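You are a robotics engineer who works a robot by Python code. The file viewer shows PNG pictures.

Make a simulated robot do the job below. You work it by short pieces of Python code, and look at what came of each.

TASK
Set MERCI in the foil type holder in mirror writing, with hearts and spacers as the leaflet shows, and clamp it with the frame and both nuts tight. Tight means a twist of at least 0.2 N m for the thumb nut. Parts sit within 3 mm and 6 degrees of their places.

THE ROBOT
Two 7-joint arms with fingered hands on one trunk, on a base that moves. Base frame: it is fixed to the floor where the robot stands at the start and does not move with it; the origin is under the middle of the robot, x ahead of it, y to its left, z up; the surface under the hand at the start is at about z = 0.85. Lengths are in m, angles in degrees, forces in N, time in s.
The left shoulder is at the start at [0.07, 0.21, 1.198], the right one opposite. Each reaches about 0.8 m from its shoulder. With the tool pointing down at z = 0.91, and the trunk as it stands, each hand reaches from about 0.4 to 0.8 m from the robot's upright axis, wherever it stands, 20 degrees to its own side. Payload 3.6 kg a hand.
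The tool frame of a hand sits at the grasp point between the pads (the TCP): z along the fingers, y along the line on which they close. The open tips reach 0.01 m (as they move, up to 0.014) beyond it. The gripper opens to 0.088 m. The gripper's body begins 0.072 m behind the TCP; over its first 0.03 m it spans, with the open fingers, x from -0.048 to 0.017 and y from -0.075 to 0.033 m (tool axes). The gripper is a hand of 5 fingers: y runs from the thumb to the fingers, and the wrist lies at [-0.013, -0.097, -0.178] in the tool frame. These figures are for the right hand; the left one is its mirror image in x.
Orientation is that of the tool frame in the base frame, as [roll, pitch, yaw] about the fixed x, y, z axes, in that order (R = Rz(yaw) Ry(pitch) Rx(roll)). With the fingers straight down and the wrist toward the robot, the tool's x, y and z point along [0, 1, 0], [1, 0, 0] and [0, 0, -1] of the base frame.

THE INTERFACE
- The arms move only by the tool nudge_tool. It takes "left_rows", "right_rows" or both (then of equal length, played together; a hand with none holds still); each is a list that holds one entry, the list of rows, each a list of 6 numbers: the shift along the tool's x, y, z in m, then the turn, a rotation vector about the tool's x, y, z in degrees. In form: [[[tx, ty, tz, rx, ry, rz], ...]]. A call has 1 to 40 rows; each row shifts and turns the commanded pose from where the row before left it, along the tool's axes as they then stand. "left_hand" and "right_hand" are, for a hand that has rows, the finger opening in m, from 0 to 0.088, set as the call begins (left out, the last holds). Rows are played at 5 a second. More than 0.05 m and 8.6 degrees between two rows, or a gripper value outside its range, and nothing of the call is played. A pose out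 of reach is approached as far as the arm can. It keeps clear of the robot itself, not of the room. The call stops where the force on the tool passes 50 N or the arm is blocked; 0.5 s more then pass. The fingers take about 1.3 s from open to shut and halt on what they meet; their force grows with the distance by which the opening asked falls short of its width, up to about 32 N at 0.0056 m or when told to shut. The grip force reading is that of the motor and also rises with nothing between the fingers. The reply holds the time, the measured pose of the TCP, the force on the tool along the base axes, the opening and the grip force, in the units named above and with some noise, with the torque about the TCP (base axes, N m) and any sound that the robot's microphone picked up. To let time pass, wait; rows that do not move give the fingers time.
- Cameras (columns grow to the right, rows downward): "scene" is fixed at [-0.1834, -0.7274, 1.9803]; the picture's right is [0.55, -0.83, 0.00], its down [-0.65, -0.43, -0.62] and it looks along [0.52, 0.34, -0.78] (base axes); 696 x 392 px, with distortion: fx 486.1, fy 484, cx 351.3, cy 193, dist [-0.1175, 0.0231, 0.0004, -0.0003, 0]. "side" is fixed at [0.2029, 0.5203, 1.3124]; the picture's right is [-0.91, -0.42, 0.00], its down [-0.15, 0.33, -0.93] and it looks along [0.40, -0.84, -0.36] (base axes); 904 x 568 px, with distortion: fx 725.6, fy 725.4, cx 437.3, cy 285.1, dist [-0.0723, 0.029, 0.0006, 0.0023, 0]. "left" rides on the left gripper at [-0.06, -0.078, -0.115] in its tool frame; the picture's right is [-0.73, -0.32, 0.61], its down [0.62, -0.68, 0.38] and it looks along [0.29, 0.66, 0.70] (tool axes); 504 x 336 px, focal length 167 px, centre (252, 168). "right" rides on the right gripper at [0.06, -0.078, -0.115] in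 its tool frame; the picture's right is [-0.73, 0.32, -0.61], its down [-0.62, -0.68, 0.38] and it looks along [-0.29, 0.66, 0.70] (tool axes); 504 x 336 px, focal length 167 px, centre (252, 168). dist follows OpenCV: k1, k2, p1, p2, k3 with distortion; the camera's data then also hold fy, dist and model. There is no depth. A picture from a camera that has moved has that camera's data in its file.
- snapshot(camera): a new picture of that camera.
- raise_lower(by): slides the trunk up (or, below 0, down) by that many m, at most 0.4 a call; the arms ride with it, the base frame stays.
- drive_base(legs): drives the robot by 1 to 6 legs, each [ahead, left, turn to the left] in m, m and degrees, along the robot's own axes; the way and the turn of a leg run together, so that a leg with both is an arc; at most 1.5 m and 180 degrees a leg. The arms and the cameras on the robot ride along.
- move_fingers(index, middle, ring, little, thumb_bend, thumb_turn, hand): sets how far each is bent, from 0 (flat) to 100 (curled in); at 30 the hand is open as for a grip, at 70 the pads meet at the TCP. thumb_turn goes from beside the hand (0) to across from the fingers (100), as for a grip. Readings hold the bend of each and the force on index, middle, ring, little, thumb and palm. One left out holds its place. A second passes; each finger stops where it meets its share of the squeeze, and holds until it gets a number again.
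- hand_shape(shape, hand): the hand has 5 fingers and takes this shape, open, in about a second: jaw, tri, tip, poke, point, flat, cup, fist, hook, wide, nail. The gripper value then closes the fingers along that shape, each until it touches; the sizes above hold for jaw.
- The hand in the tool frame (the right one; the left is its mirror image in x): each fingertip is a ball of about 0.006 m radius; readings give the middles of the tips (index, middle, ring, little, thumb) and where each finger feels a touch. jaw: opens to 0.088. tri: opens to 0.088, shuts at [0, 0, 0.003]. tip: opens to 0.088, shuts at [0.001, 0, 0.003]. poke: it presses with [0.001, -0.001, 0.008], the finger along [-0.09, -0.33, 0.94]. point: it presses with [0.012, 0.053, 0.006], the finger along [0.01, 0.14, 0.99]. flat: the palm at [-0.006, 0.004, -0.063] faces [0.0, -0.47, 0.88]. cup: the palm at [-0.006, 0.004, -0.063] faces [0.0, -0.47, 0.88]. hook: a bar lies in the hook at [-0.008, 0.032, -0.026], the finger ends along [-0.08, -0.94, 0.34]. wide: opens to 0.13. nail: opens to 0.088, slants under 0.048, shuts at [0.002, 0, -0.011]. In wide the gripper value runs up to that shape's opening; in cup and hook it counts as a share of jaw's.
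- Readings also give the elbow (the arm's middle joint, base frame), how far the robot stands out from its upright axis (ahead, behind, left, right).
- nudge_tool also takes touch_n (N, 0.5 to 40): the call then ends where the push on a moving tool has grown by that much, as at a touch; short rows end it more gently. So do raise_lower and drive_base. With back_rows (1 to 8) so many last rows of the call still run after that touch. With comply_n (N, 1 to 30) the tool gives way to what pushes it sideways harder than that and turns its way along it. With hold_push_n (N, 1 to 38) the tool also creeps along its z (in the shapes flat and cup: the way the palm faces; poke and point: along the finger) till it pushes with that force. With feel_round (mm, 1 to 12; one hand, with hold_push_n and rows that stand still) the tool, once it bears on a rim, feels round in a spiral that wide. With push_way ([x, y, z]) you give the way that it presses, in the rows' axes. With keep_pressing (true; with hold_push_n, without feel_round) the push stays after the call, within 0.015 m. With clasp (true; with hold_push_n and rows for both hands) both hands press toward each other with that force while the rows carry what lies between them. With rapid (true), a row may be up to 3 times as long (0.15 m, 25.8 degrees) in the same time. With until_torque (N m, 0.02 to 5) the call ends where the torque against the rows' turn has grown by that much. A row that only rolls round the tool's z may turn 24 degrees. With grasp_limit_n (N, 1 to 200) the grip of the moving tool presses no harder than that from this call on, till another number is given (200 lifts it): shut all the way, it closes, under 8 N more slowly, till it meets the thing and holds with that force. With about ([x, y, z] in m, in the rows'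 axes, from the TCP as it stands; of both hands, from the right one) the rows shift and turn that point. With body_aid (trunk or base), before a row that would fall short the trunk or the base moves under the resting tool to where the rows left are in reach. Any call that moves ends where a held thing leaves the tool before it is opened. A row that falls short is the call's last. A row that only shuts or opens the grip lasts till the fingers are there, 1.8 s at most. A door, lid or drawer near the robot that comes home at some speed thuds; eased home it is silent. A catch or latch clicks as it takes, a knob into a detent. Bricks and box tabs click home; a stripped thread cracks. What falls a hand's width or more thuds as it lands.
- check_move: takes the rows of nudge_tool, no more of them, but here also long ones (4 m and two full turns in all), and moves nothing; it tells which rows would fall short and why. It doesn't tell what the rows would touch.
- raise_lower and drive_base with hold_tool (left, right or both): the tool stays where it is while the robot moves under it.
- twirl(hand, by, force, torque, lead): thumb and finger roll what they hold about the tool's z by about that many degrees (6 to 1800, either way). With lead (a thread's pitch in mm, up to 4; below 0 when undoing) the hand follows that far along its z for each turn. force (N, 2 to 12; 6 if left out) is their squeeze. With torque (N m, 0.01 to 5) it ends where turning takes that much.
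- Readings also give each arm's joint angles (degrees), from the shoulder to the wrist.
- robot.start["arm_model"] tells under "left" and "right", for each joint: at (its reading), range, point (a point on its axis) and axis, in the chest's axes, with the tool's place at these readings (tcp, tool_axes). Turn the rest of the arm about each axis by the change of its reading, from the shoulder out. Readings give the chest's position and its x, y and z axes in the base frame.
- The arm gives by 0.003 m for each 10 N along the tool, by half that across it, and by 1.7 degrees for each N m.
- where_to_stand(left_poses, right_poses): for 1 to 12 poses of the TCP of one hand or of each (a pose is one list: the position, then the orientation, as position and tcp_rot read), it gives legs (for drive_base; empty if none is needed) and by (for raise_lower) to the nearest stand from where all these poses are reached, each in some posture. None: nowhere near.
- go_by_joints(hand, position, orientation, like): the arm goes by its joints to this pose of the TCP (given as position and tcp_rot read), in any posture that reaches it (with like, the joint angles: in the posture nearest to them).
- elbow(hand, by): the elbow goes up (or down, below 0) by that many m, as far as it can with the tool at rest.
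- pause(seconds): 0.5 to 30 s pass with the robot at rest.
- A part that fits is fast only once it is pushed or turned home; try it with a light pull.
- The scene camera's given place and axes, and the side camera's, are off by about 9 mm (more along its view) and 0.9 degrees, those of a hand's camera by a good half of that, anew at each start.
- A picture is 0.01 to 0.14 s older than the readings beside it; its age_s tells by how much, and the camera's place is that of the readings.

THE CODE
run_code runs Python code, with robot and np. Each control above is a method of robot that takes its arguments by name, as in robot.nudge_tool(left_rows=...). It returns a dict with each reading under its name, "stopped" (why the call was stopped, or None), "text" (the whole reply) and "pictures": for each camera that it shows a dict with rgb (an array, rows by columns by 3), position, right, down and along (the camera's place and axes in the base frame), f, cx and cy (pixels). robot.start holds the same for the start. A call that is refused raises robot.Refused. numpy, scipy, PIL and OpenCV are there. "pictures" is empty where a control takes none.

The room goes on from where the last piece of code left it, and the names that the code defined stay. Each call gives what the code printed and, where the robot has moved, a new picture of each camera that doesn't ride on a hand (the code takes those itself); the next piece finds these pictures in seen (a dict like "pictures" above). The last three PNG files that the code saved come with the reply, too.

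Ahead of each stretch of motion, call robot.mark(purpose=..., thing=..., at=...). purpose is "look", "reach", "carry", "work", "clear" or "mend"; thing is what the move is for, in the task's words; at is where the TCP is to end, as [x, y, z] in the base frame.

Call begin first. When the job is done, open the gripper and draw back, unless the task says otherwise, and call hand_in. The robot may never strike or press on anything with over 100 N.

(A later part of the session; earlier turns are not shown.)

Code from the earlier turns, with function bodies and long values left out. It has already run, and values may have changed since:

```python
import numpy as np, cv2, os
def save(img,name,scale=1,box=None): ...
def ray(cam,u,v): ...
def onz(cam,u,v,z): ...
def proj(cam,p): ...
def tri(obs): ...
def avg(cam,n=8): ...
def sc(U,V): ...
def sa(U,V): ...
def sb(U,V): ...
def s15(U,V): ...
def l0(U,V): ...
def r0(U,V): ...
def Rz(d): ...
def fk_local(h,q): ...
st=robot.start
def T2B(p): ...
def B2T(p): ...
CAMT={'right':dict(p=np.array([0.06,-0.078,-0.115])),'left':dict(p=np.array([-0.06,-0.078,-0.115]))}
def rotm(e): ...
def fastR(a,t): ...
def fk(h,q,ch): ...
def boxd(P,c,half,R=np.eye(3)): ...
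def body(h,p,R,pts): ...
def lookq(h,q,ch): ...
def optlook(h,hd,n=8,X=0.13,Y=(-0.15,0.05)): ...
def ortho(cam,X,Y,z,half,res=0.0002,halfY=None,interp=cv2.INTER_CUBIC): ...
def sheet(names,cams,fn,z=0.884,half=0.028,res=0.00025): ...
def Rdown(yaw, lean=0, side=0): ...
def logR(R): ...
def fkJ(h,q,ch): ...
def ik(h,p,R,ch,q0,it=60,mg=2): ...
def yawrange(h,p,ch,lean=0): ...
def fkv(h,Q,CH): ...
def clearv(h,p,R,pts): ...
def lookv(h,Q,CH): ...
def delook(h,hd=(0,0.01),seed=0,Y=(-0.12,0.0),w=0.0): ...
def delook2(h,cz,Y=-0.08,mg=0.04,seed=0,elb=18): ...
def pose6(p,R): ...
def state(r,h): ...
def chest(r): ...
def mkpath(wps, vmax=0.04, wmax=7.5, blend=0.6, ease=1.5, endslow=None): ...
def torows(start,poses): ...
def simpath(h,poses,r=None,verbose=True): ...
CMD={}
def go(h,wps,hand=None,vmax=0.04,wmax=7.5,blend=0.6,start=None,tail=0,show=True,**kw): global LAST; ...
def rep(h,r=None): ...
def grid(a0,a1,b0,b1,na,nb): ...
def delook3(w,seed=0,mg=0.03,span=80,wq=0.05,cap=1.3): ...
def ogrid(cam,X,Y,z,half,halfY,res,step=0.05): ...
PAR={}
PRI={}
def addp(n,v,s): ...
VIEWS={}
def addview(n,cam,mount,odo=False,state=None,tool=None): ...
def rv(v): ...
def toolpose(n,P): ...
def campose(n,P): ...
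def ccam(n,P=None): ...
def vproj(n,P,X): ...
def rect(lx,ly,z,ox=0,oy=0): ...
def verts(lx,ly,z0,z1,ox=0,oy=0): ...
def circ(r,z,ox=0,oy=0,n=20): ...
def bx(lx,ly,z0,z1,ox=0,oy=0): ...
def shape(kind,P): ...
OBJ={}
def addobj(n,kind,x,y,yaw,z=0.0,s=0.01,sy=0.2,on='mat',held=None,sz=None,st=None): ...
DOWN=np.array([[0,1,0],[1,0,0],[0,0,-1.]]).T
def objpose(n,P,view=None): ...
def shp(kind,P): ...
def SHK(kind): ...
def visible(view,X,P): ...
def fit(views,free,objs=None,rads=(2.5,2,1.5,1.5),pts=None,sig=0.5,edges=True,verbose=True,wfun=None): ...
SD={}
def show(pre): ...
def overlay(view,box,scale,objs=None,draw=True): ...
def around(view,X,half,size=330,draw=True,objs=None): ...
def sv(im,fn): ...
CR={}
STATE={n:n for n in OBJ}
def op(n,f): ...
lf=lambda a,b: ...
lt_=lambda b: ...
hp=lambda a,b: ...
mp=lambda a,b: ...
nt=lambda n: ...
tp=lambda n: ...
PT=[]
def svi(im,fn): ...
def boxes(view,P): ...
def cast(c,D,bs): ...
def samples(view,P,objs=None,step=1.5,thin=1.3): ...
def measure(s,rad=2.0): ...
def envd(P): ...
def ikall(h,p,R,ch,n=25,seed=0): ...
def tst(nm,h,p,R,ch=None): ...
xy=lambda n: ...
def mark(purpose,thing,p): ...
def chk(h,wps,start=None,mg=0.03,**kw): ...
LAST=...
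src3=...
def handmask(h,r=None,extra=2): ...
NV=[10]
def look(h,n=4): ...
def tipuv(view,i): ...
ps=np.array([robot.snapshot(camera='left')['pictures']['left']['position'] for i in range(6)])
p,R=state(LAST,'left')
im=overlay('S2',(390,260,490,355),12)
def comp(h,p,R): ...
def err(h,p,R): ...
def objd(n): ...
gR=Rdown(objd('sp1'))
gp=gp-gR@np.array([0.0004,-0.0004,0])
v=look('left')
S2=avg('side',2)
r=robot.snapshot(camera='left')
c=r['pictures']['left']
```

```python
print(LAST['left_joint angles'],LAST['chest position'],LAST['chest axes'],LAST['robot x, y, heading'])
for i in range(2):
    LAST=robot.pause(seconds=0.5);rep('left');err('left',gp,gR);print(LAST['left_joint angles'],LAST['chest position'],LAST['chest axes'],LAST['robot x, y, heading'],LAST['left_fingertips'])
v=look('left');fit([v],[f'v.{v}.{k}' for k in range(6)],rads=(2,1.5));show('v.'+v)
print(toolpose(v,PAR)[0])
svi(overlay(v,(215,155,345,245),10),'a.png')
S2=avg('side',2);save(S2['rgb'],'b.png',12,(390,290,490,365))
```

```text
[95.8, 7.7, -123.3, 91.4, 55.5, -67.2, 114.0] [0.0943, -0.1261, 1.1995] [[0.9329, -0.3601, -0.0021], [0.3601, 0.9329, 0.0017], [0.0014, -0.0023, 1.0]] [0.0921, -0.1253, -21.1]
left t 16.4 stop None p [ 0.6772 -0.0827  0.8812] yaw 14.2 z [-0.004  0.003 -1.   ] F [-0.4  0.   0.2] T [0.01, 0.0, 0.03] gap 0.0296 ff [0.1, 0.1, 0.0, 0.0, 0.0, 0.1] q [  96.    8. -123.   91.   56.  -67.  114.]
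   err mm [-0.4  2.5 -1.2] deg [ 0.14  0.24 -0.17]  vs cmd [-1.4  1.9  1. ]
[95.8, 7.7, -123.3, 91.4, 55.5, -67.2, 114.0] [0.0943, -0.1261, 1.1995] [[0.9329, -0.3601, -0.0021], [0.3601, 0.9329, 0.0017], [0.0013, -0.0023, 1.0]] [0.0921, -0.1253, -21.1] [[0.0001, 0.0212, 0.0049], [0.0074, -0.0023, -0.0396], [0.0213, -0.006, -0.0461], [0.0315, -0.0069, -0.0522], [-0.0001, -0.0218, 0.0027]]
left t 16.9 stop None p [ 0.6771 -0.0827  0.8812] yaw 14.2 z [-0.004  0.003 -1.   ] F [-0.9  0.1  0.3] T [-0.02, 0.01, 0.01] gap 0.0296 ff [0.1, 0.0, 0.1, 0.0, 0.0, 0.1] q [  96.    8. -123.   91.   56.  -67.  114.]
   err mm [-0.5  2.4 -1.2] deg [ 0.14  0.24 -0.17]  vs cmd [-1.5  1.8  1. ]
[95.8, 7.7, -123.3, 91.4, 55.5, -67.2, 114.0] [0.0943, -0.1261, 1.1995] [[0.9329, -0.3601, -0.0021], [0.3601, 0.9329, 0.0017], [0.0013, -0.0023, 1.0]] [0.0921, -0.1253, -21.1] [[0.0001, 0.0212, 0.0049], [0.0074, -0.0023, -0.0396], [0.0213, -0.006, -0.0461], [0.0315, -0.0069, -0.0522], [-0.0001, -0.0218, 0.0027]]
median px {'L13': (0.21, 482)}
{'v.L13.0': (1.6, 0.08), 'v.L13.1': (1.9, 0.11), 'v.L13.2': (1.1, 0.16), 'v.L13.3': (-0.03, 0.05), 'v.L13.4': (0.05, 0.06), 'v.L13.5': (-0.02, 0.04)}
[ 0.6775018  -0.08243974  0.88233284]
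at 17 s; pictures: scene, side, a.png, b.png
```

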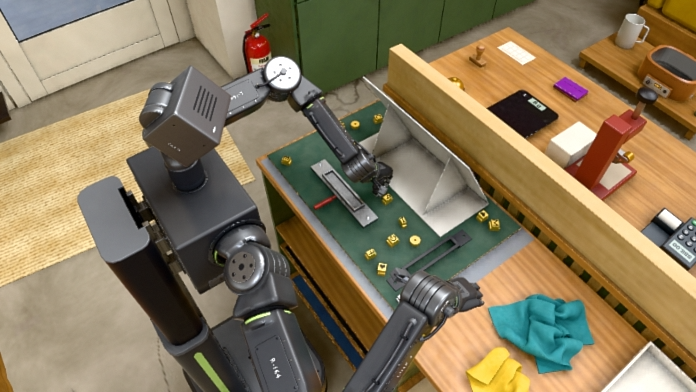

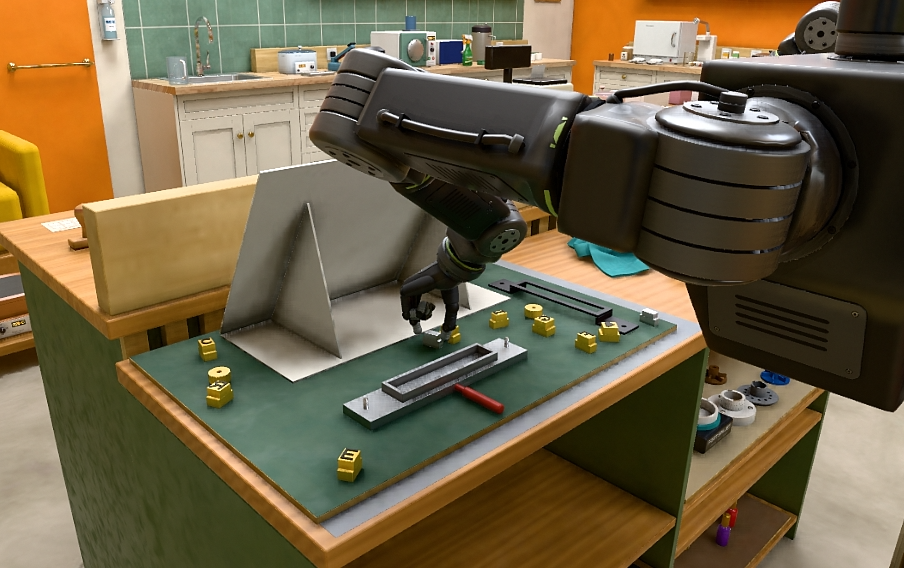

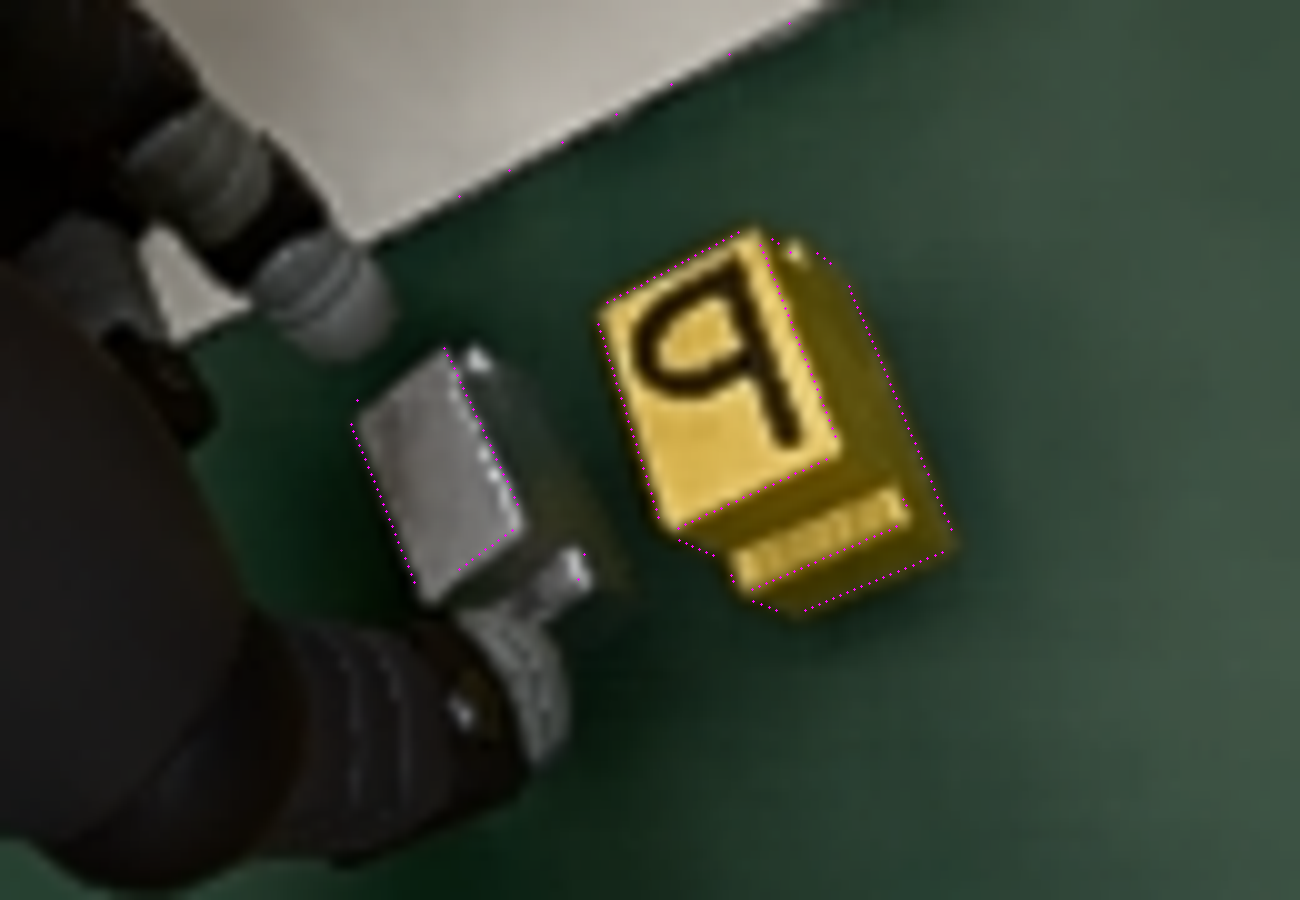

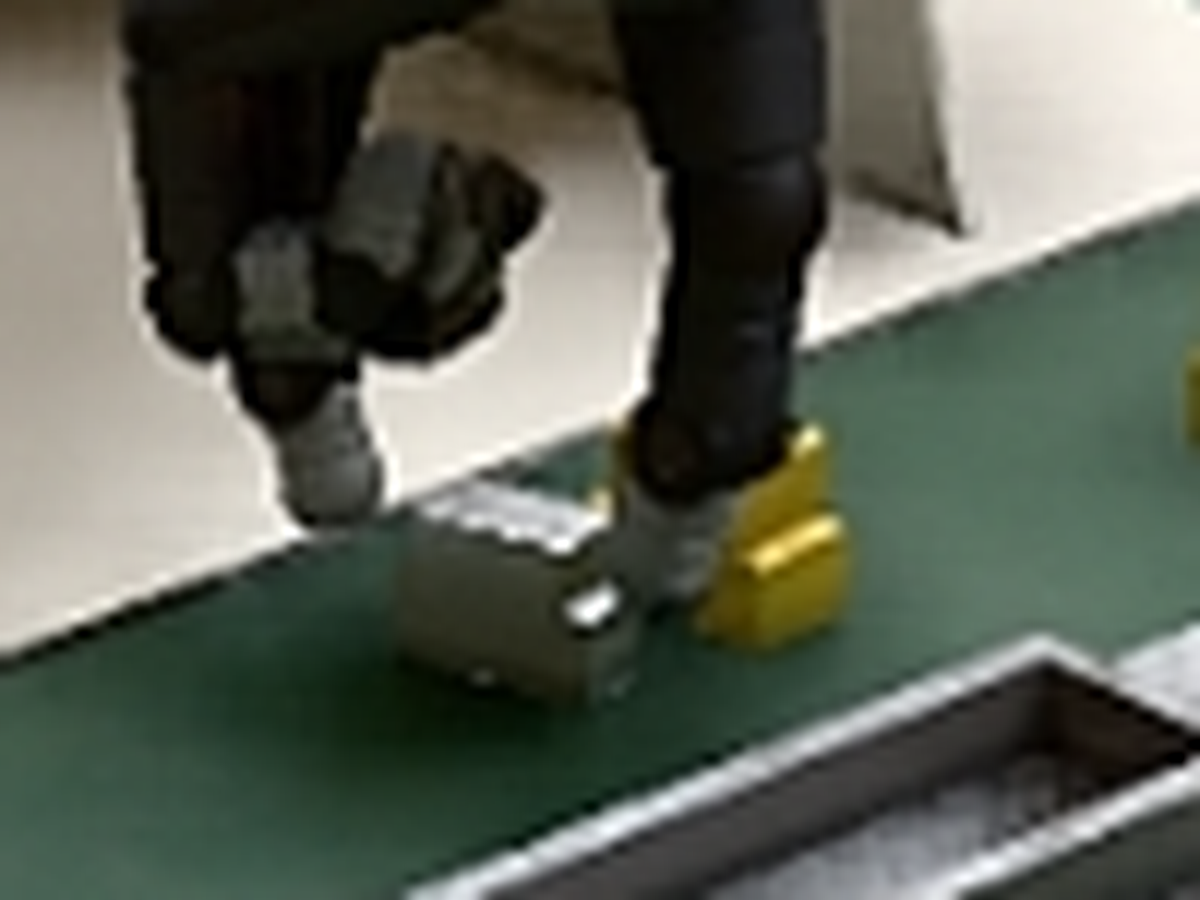

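```python
for n,pr in [('L11',(0.6769,-0.0832,0.9305)),('L12',(0.6767,-0.0872,0.8842)),('L13',(0.6771,-0.0827,0.8812))]:
    V=VIEWS[n];Rt=V['R']@CR['left'].T;pt=V['p']-Rt@CAMT['left']['p']
    print(n,'camdata-reading',((pt-pr)*1000).round(2),'fit-reading',((toolpose(n,PAR)[0]-pr)*1000).round(2),Rt[:,2].round(4),V['cam']['position'])
pm,Rm=state(LAST,'left');V=VIEWS['L13'];print(Rm.T@(V['p']-pm),np.degrees(logR((V['R']@CR['left'].T)@Rm.T)))
c=robot.snapshot(camera='left')['pictures']['left'];print({k:x for k,x in c.items() if k!='rgb'})
c=robot.snapshot(camera='right')['pictures']['right'];pm,Rm=state(LAST,'right');print(Rm.T@(B2T(c['position'])-pm))
print(LAST['text'])
```

```text
L11 camdata-reading [-0.27  0.61 -0.64] fit-reading [-0.24  0.73 -0.43] [ 0.0099 -0.007  -0.9999] [ 0.5172 -0.3695  1.0448]
L12 camdata-reading [-0.14  2.73 -0.27] fit-reading [ 0.1   2.46 -0.07] [-0.0027  0.0012 -1.    ] [ 0.5171 -0.372   0.999 ]
L13 camdata-reading [-1.19 -1.61  0.05] fit-reading [0.4  0.26 1.13] [-0.0023  0.0011 -1.    ] [ 0.5164 -0.3714  0.9963]
[-0.06093016 -0.07979856 -0.11503554] [-0.08296493 -0.11337523 -0.05749392]
{'position': array([ 0.5164, -0.3714,  0.9963]), 'right': array([-0.4095, -0.6798, -0.6084]), 'down': array([-0.6031,  0.7021, -0.3787]), 'along': array([ 0.6846,  0.2118, -0.6975]), 'f': 166.7, 'cx': 252.0, 'cy': 168.0, 'age_s': 0.051}
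[ 0.0604682  -0.07849406 -0.11555782]
clock: 16.9
left_position: [0.6025, -0.3199, 0.8812]
left_tcp_rot: [-179.8, -0.2, 83.2]
left_wrist_force: [-0.8, 0.4, 0.3]
left_mean force: [-0.18, 0.07, 0.22]
left_wrist_torque: [-0.02, 0.01, 0.01]
left_finger_gap: 0.0296
left_grasp_force: 0.0
left_shape: tip
left_bend: [55.0, 93.0, 95.0, 96.0, 56.0, 100.0]
left_finger forces: [0.1, 0.0, 0.1, 0.0, 0.0, 0.1]
left_fingertips: [[0.0001, 0.0212, 0.0049], [0.0074, -0.0023, -0.0396], [0.0213, -0.006, -0.0461], [0.0315, -0.0069, -0.0522], [-0.0001, -0.0218, 0.0027]]
left_joint angles: [95.8, 7.7, -123.3, 91.4, 55.5, -67.2, 114.0]
left_elbow: [0.527, -0.0485, 1.2155]
right_position: [0.2597, -0.666, 1.1112]
right_tcp_rot: [-179.9, -0.1, 68.8]
right_wrist_force: [-0.6, 0.4, 0.9]
right_mean force: [-0.05, 0.08, -0.3]
right_wrist_torque: [0.02, -0.01, -0.01]
right_finger_gap: 0.0877
right_grasp_force: 0.0
right_shape: jaw
right_bend: [30.0, 30.0, 30.0, 30.0, 30.0, 97.0]
right_finger forces: [0.0, 0.0, 0.0, 0.1, 0.0, 0.1]
right_fingertips: [[0.0054, 0.0492, 0.0025], [-0.0086, 0.0495, 0.0034], [-0.0227, 0.0499, 0.0001], [-0.0363, 0.0479, -0.0159], [0.0006, -0.0501, 0.001]]
right_joint angles: [-61.7, 68.4, 88.8, 126.6, 87.1, -80.7, 15.3]
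right_elbow: [-0.0934, -0.5923, 1.1582]
trunk travel left (down, up): [-0.734, 0.206]
robot x, y, heading: [0.0921, -0.1253, -21.1]
stands out: [0.588, 0.267, 0.293, 0.566]
chest position: [0.0943, -0.1261, 1.1995]
chest axes: [[0.9329, -0.3601, -0.0021], [0.3601, 0.9329, 0.0017], [0.0013, -0.0023, 1.0]]
at 17 s; pictures: none, as the robot has not moved
```

```python
def setprior(n,reading=None):
    V=VIEWS[n];h=V['mount'];Rt=V['R']@CR[h].T;pt=V['p']-Rt@CAMT[h]['p']
    d=np.zeros(6);s=0.0011;sr=0.0018
    if reading is not None:
        d[:3]=(np.array(reading[0])-pt)/2;s=0.0008
        if reading[1] is not None: d[3:]=logR(reading[1]@Rt.T)/2;sr=0.0014
    for k in range(6): PRI[f'v.{n}.{k}']=(d[k],s if k<3 else sr)
for n in VIEWS:
    if VIEWS[n]['mount'] in('left','right'): setprior(n)
for n,pr in [('L11',(0.6769,-0.0832,0.9305)),('L12',(0.6767,-0.0872,0.8842)),('L13',(0.6771,-0.0827,0.8812)),('L1',(0.6935,-0.1766,1.1896)),('R1',(0.4827,-0.5299,1.1127)),('L2',(0.8473,-0.0578,1.1587)),('L3',(0.8722,-0.0068,1.1201)),('L0',B2T(st['left_position'])),('R0',B2T(st['right_position']))]: setprior(n,(pr,None))
addp('t.lb',0.028,0.002)
fit(list(VIEWS),lambda k:True,pts=PT,rads=(2,1.5,1.5,1.5))
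show(('m.left','m.right','z0','holder','h.','t.','w.sp','sp1'))
for n in VIEWS:
    if n[0] in 'LR': print(n,[round((PAR[f'v.{n}.{k}']-PRI[f'v.{n}.{k}'][0])*1000,1) for k in range(6)])
pt,Rt=toolpose('L13',PAR);print(pt,np.array(xy('sp1'))-pt[:2],pt[2]-PAR['z0'])
def tipcirc(v,im,o,s,r=(0.0057,0.0066)):
    for i,rr in zip((0,4),r):
        u=(tipuv(v,i)-o)*s;pt,Rt=toolpose(v,PAR);c,Rc=campose(v,PAR);d=((pt+Rt@VIEWS[v]['tips'][i])-c)@Rc[:,2]
        cv2.circle(im,(int(u[0]),int(u[1])),int(166.7*rr/d*s),(0,255,255),1)
    return im
svi(tipcirc('L13',overlay('L13',(225,165,305,245),12),[225,165],12),'a.png')
addview('S2',S2,'side');im=overlay('S2',(400,305,470,360),16)
for i,rr in((0,0.0057),(4,0.0066)):
    X=pt+Rt@VIEWS['L13']['tips'][i];u=(vproj('S2',PAR,X[None])[0]-[400,305])*16;c,Rc=campose('S2',PAR)
    cv2.circle(im,(int(u[0]),int(u[1])),int(725*rr/((X-c)@Rc[:,2])*16),(0,255,255),1)
svi(im,'b.png');del VIEWS['S2']
```

```text
median px {'S1': (0.13, 1490), 'C1': (0.13, 810), 'L0': (0.12, 530), 'R0': (0.18, 898), 'L1': (0.1, 737), 'R1': (0.15, 677), 'L2': (0.18, 275), 'L3': (0.13, 62), 'L11': (0.1, 606), 'L12': (0.14, 603), 'L13': (0.13, 614), 'ptS1': (0.39, 30), 'ptC1': (0.27, 24), 'ptL0': (0.25, 14), 'ptR0': (0.29, 22), 'ptL1': (0.25, 18), 'ptR1': (0.48, 12), 'ptL2': (0.55, 10), 'ptL3': (0.49, 4)}
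{'m.left.0': (-1.8, 1.25), 'm.left.1': (-3.5, 0.99), 'm.left.2': (-6.4, 1.67), 'm.left.3': (-0.1, 0.08), 'm.left.4': (-0.07, 0.08), 'm.left.5': (0.1, 0.1), 'm.right.0': (-3.9, 1.48), 'm.right.1': (2.4, 1.31), 'm.right.2': (-4.0, 2.09), 'm.right.3': (-0.34, 0.11), 'm.right.4': (0.59, 0.11), 'm.right.5': (-0.04, 0.12), 'z0': (861.3, 1.63), 'h.W': (52.1, 0.2), 'h.L': (271.2, 0.62), 'h.H': (12.3, 0.18), 'h.Hw': (11.6, 0.16), 'h.Wo': (38.4, 0.23), 'h.Lo': (164.6, 0.48), 'h.Wi': (29.4, 0.33), 'h.Li': (156.2, 0.6), 'h.pitch': (238.0, 4.0), 'h.sh': (14.0, 4.0), 't.lb': (27.5, 0.13), 't.hb': (10.4, 0.16), 't.lt': (21.0, 0.09), 't.H': (21.4, 0.14), 't.Hs': (19.0, 0.17), 'w.sp': (12.4, 0.12), 'holder.x': (586.3, 1.4), 'holder.y': (-16.1, 0.85), 'holder.a': (-0.41, 0.12), 'sp1.x': (677.3, 1.36), 'sp1.y': (-85.0, 0.84), 'sp1.a': (14.09, 0.62)}
L0 [np.float64(-0.3), np.float64(0.2), np.float64(-0.4), np.float64(0.4), np.float64(-1.1), np.float64(0.4)]
R0 [np.float64(0.3), np.float64(-0.2), np.float64(0.1), np.float64(-0.9), np.float64(0.0), np.float64(-1.0)]
L1 [np.float64(-0.3), np.float64(-0.5), np.float64(-0.2), np.float64(0.7), np.float64(-0.3), np.float64(0.9)]
R1 [np.float64(-0.4), np.float64(0.3), np.float64(-0.1), np.float64(0.3), np.float64(-0.6), np.float64(0.6)]
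L2 [np.float64(0.4), np.float64(0.2), np.float64(-0.0), np.float64(0.2), np.float64(-1.2), np.float64(0.3)]
L3 [np.float64(-0.2), np.float64(-0.0), np.float64(-0.1), np.float64(-0.1), np.float64(0.3), np.float64(-0.1)]
L11 [np.float64(-0.4), np.float64(-0.2), np.float64(-0.3), np.float64(-0.2), np.float64(0.9), np.float64(0.8)]
L12 [np.float64(-0.2), np.float64(0.2), np.float64(0.2), np.float64(-0.1), np.float64(0.2), np.float64(-1.5)]
L13 [np.float64(0.9), np.float64(0.6), np.float64(0.9), np.float64(-0.1), np.float64(0.7), np.float64(0.3)]
[ 0.67737634 -0.08292863  0.88207579] [-0.00010649 -0.00209352] 0.02073946341125177
at 17 s; pictures: a.png, b.png
```

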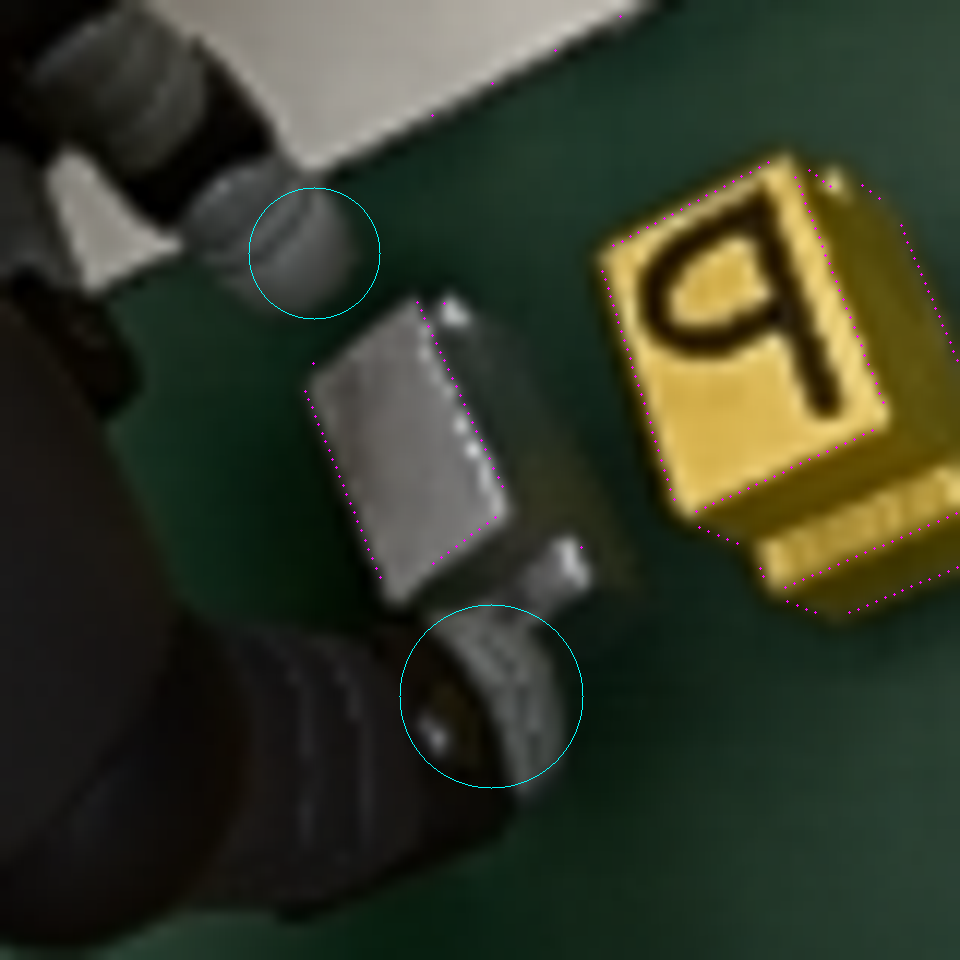

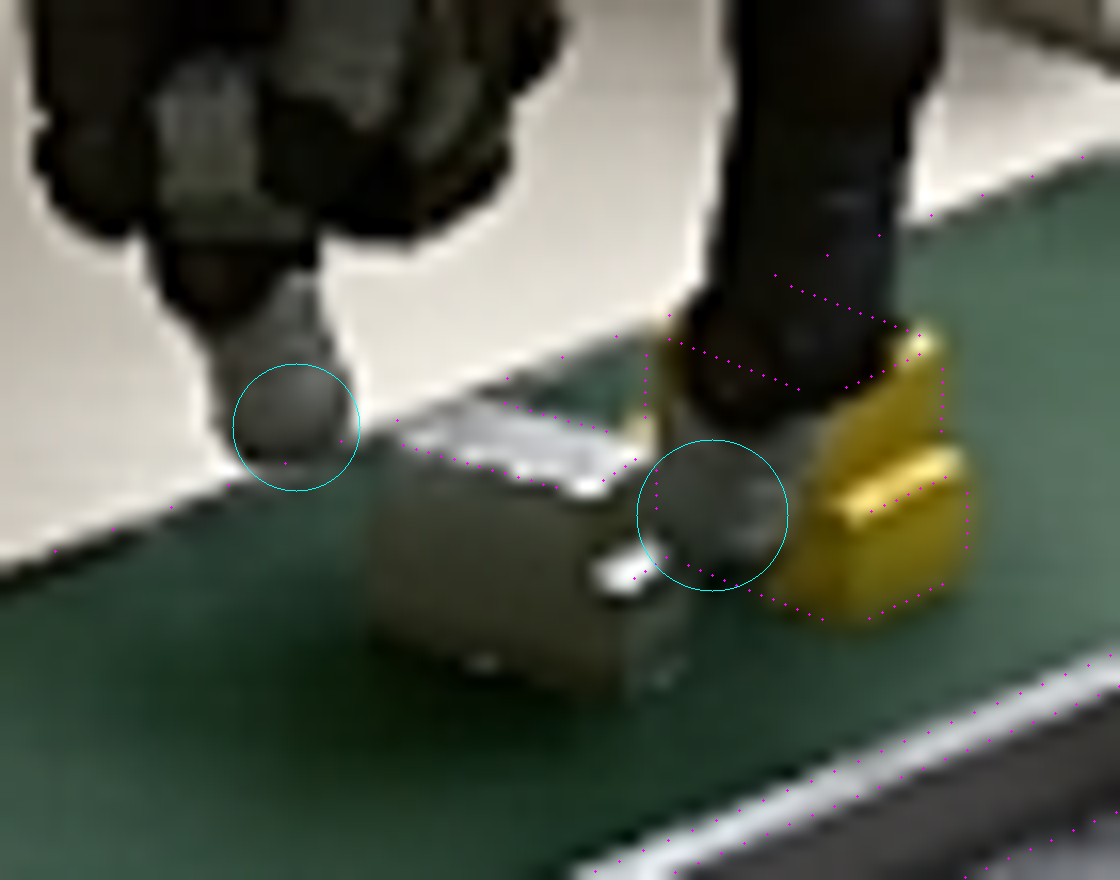

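```python
def look(h,n=4,fitit=True,objs=None):
    c=avg(h,n);NV[0]+=1;nm=h[0].upper()+str(NV[0])
    addview(nm,c,h);VIEWS[nm]['mask']=handmask(h);VIEWS[nm]['tips']=np.array(LAST[h+'_fingertips']);VIEWS[nm]['cmd']=CMD.get(h)
    setprior(nm,state(LAST,h))
    for k in range(6): PAR[f'v.{nm}.{k}']=PRI[f'v.{nm}.{k}'][0]
    if fitit:
        fit([nm],[f'v.{nm}.{k}' for k in range(6)],objs=objs or [o for o in STATE.values() if not OBJ[o]['held']],rads=(3,2,1.5))
        pt,Rt=toolpose(nm,PAR);EST[h]=(pt,Rt);OFF[h]=(pt,Rt,CMD[h]) if h in CMD else None
        print(nm,'tool',(pt*1000).round(1),'z',Rt[:,2].round(3),'yaw',round(np.degrees(np.arctan2(Rt[1,1],Rt[0,1])),1),'vs cmd',((pt-CMD[h][0])*1000).round(1) if h in CMD else '','vs read',((pt-state(LAST,h)[0])*1000).round(1),'sd',[round(SD[f'v.{nm}.{k}']*1000,2) for k in range(3)])
    return nm
EST={};OFF={}
def tocmd(h,p,R):
    pt,Rt,(pc,Rc)=OFF[h]
    return np.array(p)-(pt-pc),(Rc@Rt.T)@R
def now(h):
    pt,Rt,(pc,Rc)=OFF[h];return CMD[h][0]+(pt-pc),(Rt@Rc.T)@CMD[h][1]
def grip(h,n=8,rows=3,to=0.0):
    global LAST
    LAST=robot.nudge_tool(**{h+'_rows':[[[0.]*6]*rows],h+'_hand':to},grasp_limit_n=n);rep(h);print('   tips',LAST[h+'_fingertips'][0],LAST[h+'_fingertips'][4],'grip',LAST[h+'_grasp_force'],'mean',LAST.get(h+'_mean force'))
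pt,Rt=toolpose('L13',PAR);OFF['left']=(pt,Rt,CMD['left'])
gR=Rdown(objd('sp1'),-2.7);gp=np.array([*xy('sp1'),pt[2]-0.0003])
go('left',[tocmd('left',gp,gR)],vmax=0.003,wmax=3,blend=0.3)
grip('left',8)
v=look('left');svi(tipcirc(v,overlay(v,(225,165,305,245),12),[225,165],12),'a.png')
S2=avg('side',2);save(S2['rgb'],'b.png',14,(400,305,470,360))
```

```text
left t 17.8 stop None p [ 0.6767 -0.0853  0.8805] yaw 14.2 z [ 0.048  0.009 -0.999] F [-0.3 -1.1 -0.4] T [-0.01, 0.0, -0.01] gap 0.0296 ff [0.0, 0.0, 0.1, 0.0, 0.1, 0.0] q [  96.    7. -124.   93.   52.  -69.  118.]
    ["left joints allow a turn about the tool's z of: [70.0, -70.0]"]
left t 19.8 stop None p [ 0.6764 -0.0851  0.8814] yaw 14.2 z [ 0.048  0.009 -0.999] F [-0.3  0.6 -0.1] T [0.03, -0.01, 0.01] gap 0.0141 ff [7.9, 0.0, 0.0, 0.1, 7.9, 0.0] q [  96.    7. -124.   93.   52.  -69.  118.]
    ["left joints allow a turn about the tool's z of: [70.0, -70.0]"]
   tips [-0.0007, 0.0119, 0.0039] [-0.0001, -0.0164, 0.0032] grip 8.1 mean [-0.02, -0.13, 0.24]
median px {'L14': (0.14, 492)}
L14 tool [677.  -85.2 881.5] z [ 0.05   0.008 -0.999] yaw 14.1 vs cmd [-1.5  1.4  1.6] vs read [ 0.6 -0.1  0.1] sd [np.float64(0.07), np.float64(0.06), np.float64(0.11)]
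at 20 s; pictures: scene, side, a.png, b.png
```

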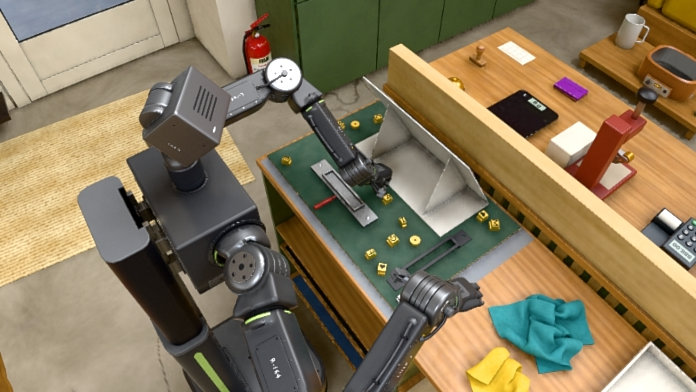

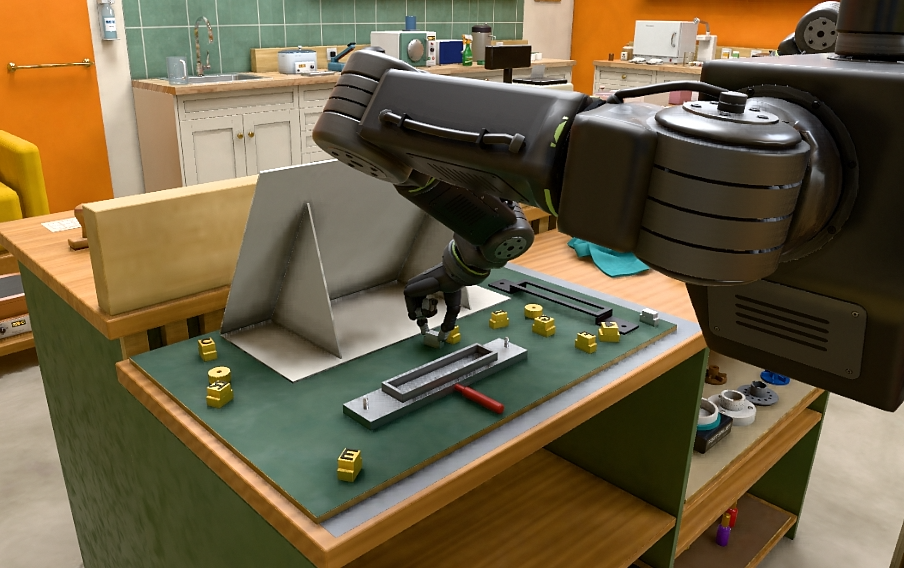

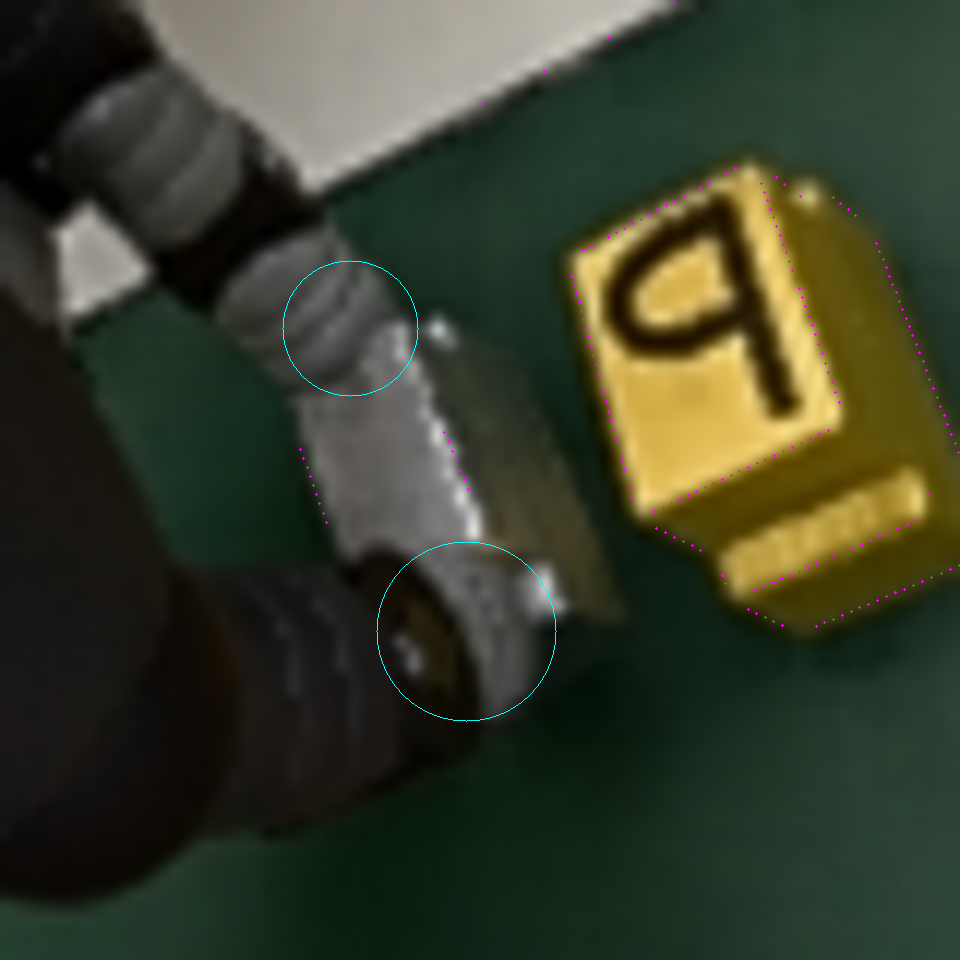

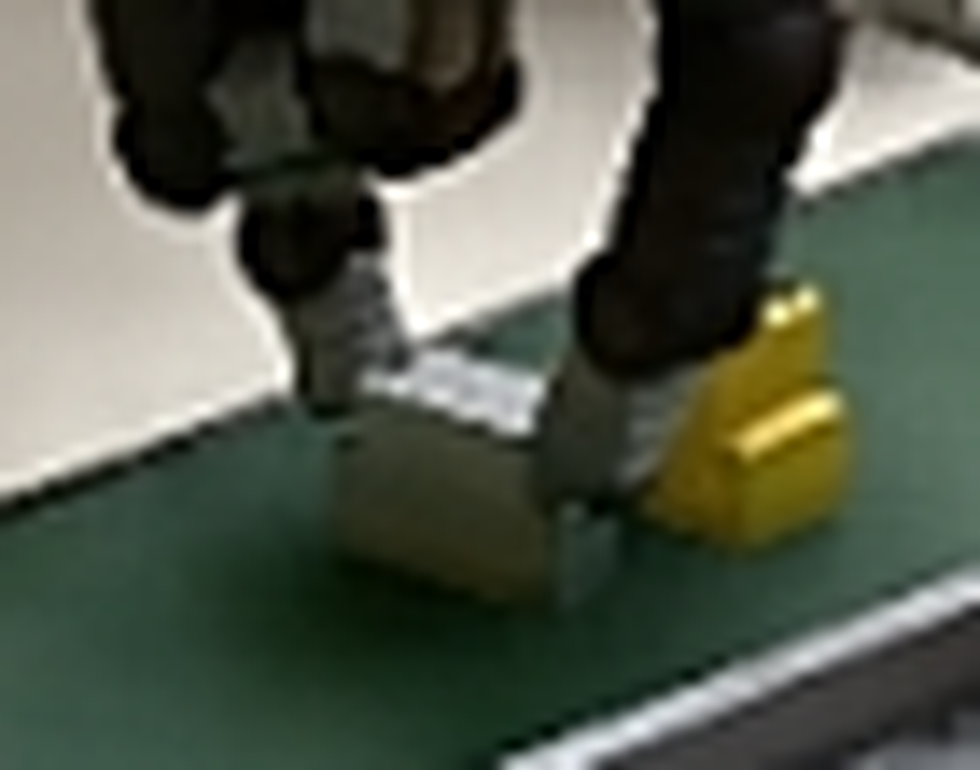

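```python
print(LAST['text'])
```

```text
clock: 19.8
left_position: [0.601, -0.3219, 0.8814]
left_tcp_rot: [177.2, 0.2, 83.2]
left_wrist_force: [-0.1, 0.7, -0.1]
left_mean force: [-0.02, -0.13, 0.24]
left_wrist_torque: [0.03, -0.01, 0.01]
left_finger_gap: 0.0141
left_grasp_force: 8.1
left_shape: tip
left_bend: [64.0, 100.0, 100.0, 100.0, 61.0, 100.0]
left_finger forces: [7.9, 0.0, 0.0, 0.1, 7.9, 0.0]
left_fingertips: [[-0.0007, 0.0119, 0.0039], [0.0073, -0.0029, -0.0485], [0.0201, -0.0059, -0.0523], [0.03, -0.0054, -0.0586], [-0.0001, -0.0164, 0.0032]]
left_touch: [[-0.0011, 0.0076, 0.0039], -, -, -, [0.0004, -0.0129, 0.0029]]
left_joint angles: [95.6, 7.0, -124.0, 92.7, 51.7, -68.7, 117.7]
left_elbow: [0.5259, -0.0495, 1.2153]
right_position: [0.2597, -0.6659, 1.1112]
right_tcp_rot: [-179.9, -0.1, 68.8]
right_wrist_force: [-0.2, -0.2, 0.5]
right_mean force: [0.02, 0.01, 0.05]
right_wrist_torque: [-0.02, 0.02, 0.0]
right_finger_gap: 0.0877
right_grasp_force: 0.0
right_shape: jaw
right_bend: [30.0, 30.0, 30.0, 30.0, 30.0, 97.0]
right_finger forces: [0.0, 0.0, 0.0, 0.1, 0.0, 0.0]
right_fingertips: [[0.0054, 0.0492, 0.0025], [-0.0086, 0.0495, 0.0034], [-0.0227, 0.0499, 0.0001], [-0.0363, 0.0479, -0.0159], [0.0006, -0.0501, 0.001]]
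right_joint angles: [-61.7, 68.5, 88.8, 126.6, 87.1, -80.7, 15.3]
right_elbow: [-0.0934, -0.5923, 1.1582]
left joints allow a turn about the tool's z of: [70.0, -70.0]
trunk travel left (down, up): [-0.734, 0.206]
robot x, y, heading: [0.0921, -0.1253, -21.1]
stands out: [0.579, 0.267, 0.288, 0.566]
chest position: [0.0943, -0.1261, 1.1995]
chest axes: [[0.9329, -0.3601, -0.002], [0.3601, 0.9329, 0.0017], [0.0013, -0.0023, 1.0]]
at 20 s; pictures: none, as the robot has not moved
```

```python
src4=r'''
def touches(h,r=None):
    r=r or LAST
    import re
    l=[x for x in r['text'].split('\n') if x.startswith(h+'_touch')]
    if not l: return None
    return [None if m=='-' else np.array(eval(m)) for m in re.findall(r'\[[-0-9.e, ]+\]|(?<=[\[ ])-(?=[,\]])',l[0].split(': ',1)[1][1:])]
def attach(n,h,tp=None):
    old=STATE[n];pt,Rt=tp or now(h);p,R=objpose(old,PAR);B=Rt@DOWN.T
    pl=B.T@(p-pt);Rl=B.T@R
    t=touches(h)
    if t is not None and t[0] is not None and t[4] is not None and OBJ[old]['kind']!='frame':
        mid=(t[0]+t[4])/2;ml=DOWN@mid;q=Rl.T@(ml-pl);print('   touch mid in piece frame mm',(q*1000).round(1),'span',round(np.linalg.norm(t[0]-t[4])*1000,1))
        pl=pl+Rl[:,0]*q[0]
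    NV[0]+=1;nm=f'{n}_h{NV[0]}';a=np.arctan2(Rl[1,0],Rl[0,0]);r=logR(fastR((0,0,1),-a)@Rl)
    addobj(nm,OBJ[old]['kind'],pl[0],pl[1],np.degrees(a),z=pl[2],s=0.0012,sy=0.04,held=h,sz=0.0005,st=0.03)
    addp(nm+'.rx',r[0],0.03);addp(nm+'.ry',r[1],0.02)
    STATE[n]=nm;return nm
def inhand(nm):
    R=fastR((0,0,1),PAR[nm+'.a'])@rv([PAR[nm+'.rx'],PAR[nm+'.ry'],0]);return np.array([PAR[nm+'.x'],PAR[nm+'.y'],PAR[nm+'.z']]),R
def toolfor(n,p,yaw,Rp=None):
    pl,Rl=inhand(STATE[n]);B=(Rz(yaw) if Rp is None else Rp)@Rl.T;return np.array(p)-B@pl,B@DOWN
def piecenow(n,tp=None):
    h=OBJ[STATE[n]]['held'];pt,Rt=tp or now(h);pl,Rl=inhand(STATE[n]);B=Rt@DOWN.T;return pt+B@pl,B@Rl
def hpos(s,z=0,x=0):
    p,R=objpose(STATE['holder'],PAR);return p+R@np.array([x,s,PAR['h.H']+z])
def hyaw(): return np.degrees(PAR[STATE['holder']+'.a'])
def inholder(p,R):
    ph,Rh=objpose(STATE['holder'],PAR);q=Rh.T@(p-ph)-[0,0,PAR['h.H']];Q=Rh.T@R
    return 'x %.1f s %.1f z %.1f yaw %.1f up %s'%(*(q*1000),np.degrees(np.arctan2(Q[1,0],Q[0,0])),np.degrees(Q[:2,2]).round(1))
def fixview(cam,h=None,n=3):
    c=avg(cam,n);NV[0]+=1;nm=('S' if cam=='side' else 'C')+str(NV[0])
    addview(nm,c,cam,tool={k:now(k) for k in OFF if OFF[k]})
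    return nm
def keys(nm): return [k for k in PAR if k.startswith(nm+'.')]
def pair(v,sv_,X,half=(45,28),draw=True):
    ims=[around(v,X,half[0],640,draw)]
    if sv_: ims.append(around(sv_,X,half[1],640,draw))
    return np.hstack(ims)
'''
exec(src4)
print(touches('left'))
nm=attach('sp1','left');show(nm)
tgt=toolfor('sp1',hpos(0.068,0.0116+0.005),hyaw())
p0,R0_=now('left')
wps=[tocmd('left',p0+[0,0,0.036],R0_),tocmd('left',tgt[0]+[0.005,-0.01,0.012],tgt[1]),tocmd('left',*tgt)]
poses=mkpath([CMD['left']]+wps,vmax=0.025,blend=0.5);print(np.array([p for p,R in poses]).round(3))
if chk('left',wps,vmax=0.025,blend=0.5):
    mark('carry','spacer',tgt[0]);go('left',wps,vmax=0.025,blend=0.5,tail=2);print(touches('left'))
    v=look('left');s=fixview('side')
    print(inholder(*piecenow('sp1')))
    svi(pair(v,s,piecenow('sp1')[0]+[0,0,0.005]),'a.png');svi(pair(v,s,piecenow('sp1')[0]+[0,0,0.005],draw=False),'b.png');svi(overlay(v,(0,0,504,336),3),'c.png')
```

```text
[array([-0.0011,  0.0076,  0.0039]), None, None, None, array([ 0.0004, -0.0129,  0.0029])]
   touch mid in piece frame mm [-2.8 -0.5 16.6] span 20.6
{'sp1_h15.x': (-3.5, 0.0), 'sp1_h15.y': (0.2, 0.0), 'sp1_h15.a': (-0.04, 0.0), 'sp1_h15.z': (-20.0, 0.0), 'sp1_h15.rx': (0.29, 0.0), 'sp1_h15.ry': (2.9, 0.0)}
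[[ 0.678 -0.087  0.892]
 [ 0.676 -0.083  0.91 ]
 [ 0.667 -0.069  0.916]
 [ 0.654 -0.049  0.917]
 [ 0.641 -0.03   0.918]
 [ 0.629 -0.01   0.919]
 [ 0.616  0.009  0.92 ]
 [ 0.604  0.028  0.92 ]
 [ 0.594  0.044  0.914]
 [ 0.591  0.05   0.909]]
min clear 0.049 at 4 of 10 max err 0.0004 q end [ 107.   37. -135.  128.   33.  -63.  114.]
in reach rows 10
left t 22.7 stop None p [0.5893 0.0524 0.912 ] yaw 0.0 z [ 0.052 -0.002 -0.999] F [ 0.7 -0.2  0. ] T [-0.02, -0.01, 0.02] gap 0.0145 ff [8.3, 0.1, 0.0, 0.1, 8.2, 0.0] q [ 103.   41. -130.  129.   32.  -66.  109.]
    ["left joints allow a turn about the tool's z of: [50.0, -90.0]"]
[array([-0.0011,  0.0084,  0.0042]), None, None, None, array([-0.0009, -0.0129,  0.0025])]
median px {'L16': (0.16, 611)}
L16 tool [589.7  53.8 910.3] z [ 0.054 -0.004 -0.999] yaw 0.0 vs cmd [-1.1  3.4  1.5] vs read [ 0.4  1.4 -1.7] sd [np.float64(0.11), np.float64(0.17), np.float64(0.11)]
x 0.5 s 70.0 z 16.5 yaw 0.4 up [-0.2 -0. ]
at 23 s; pictures: scene, side, a.png, b.png, c.png
```

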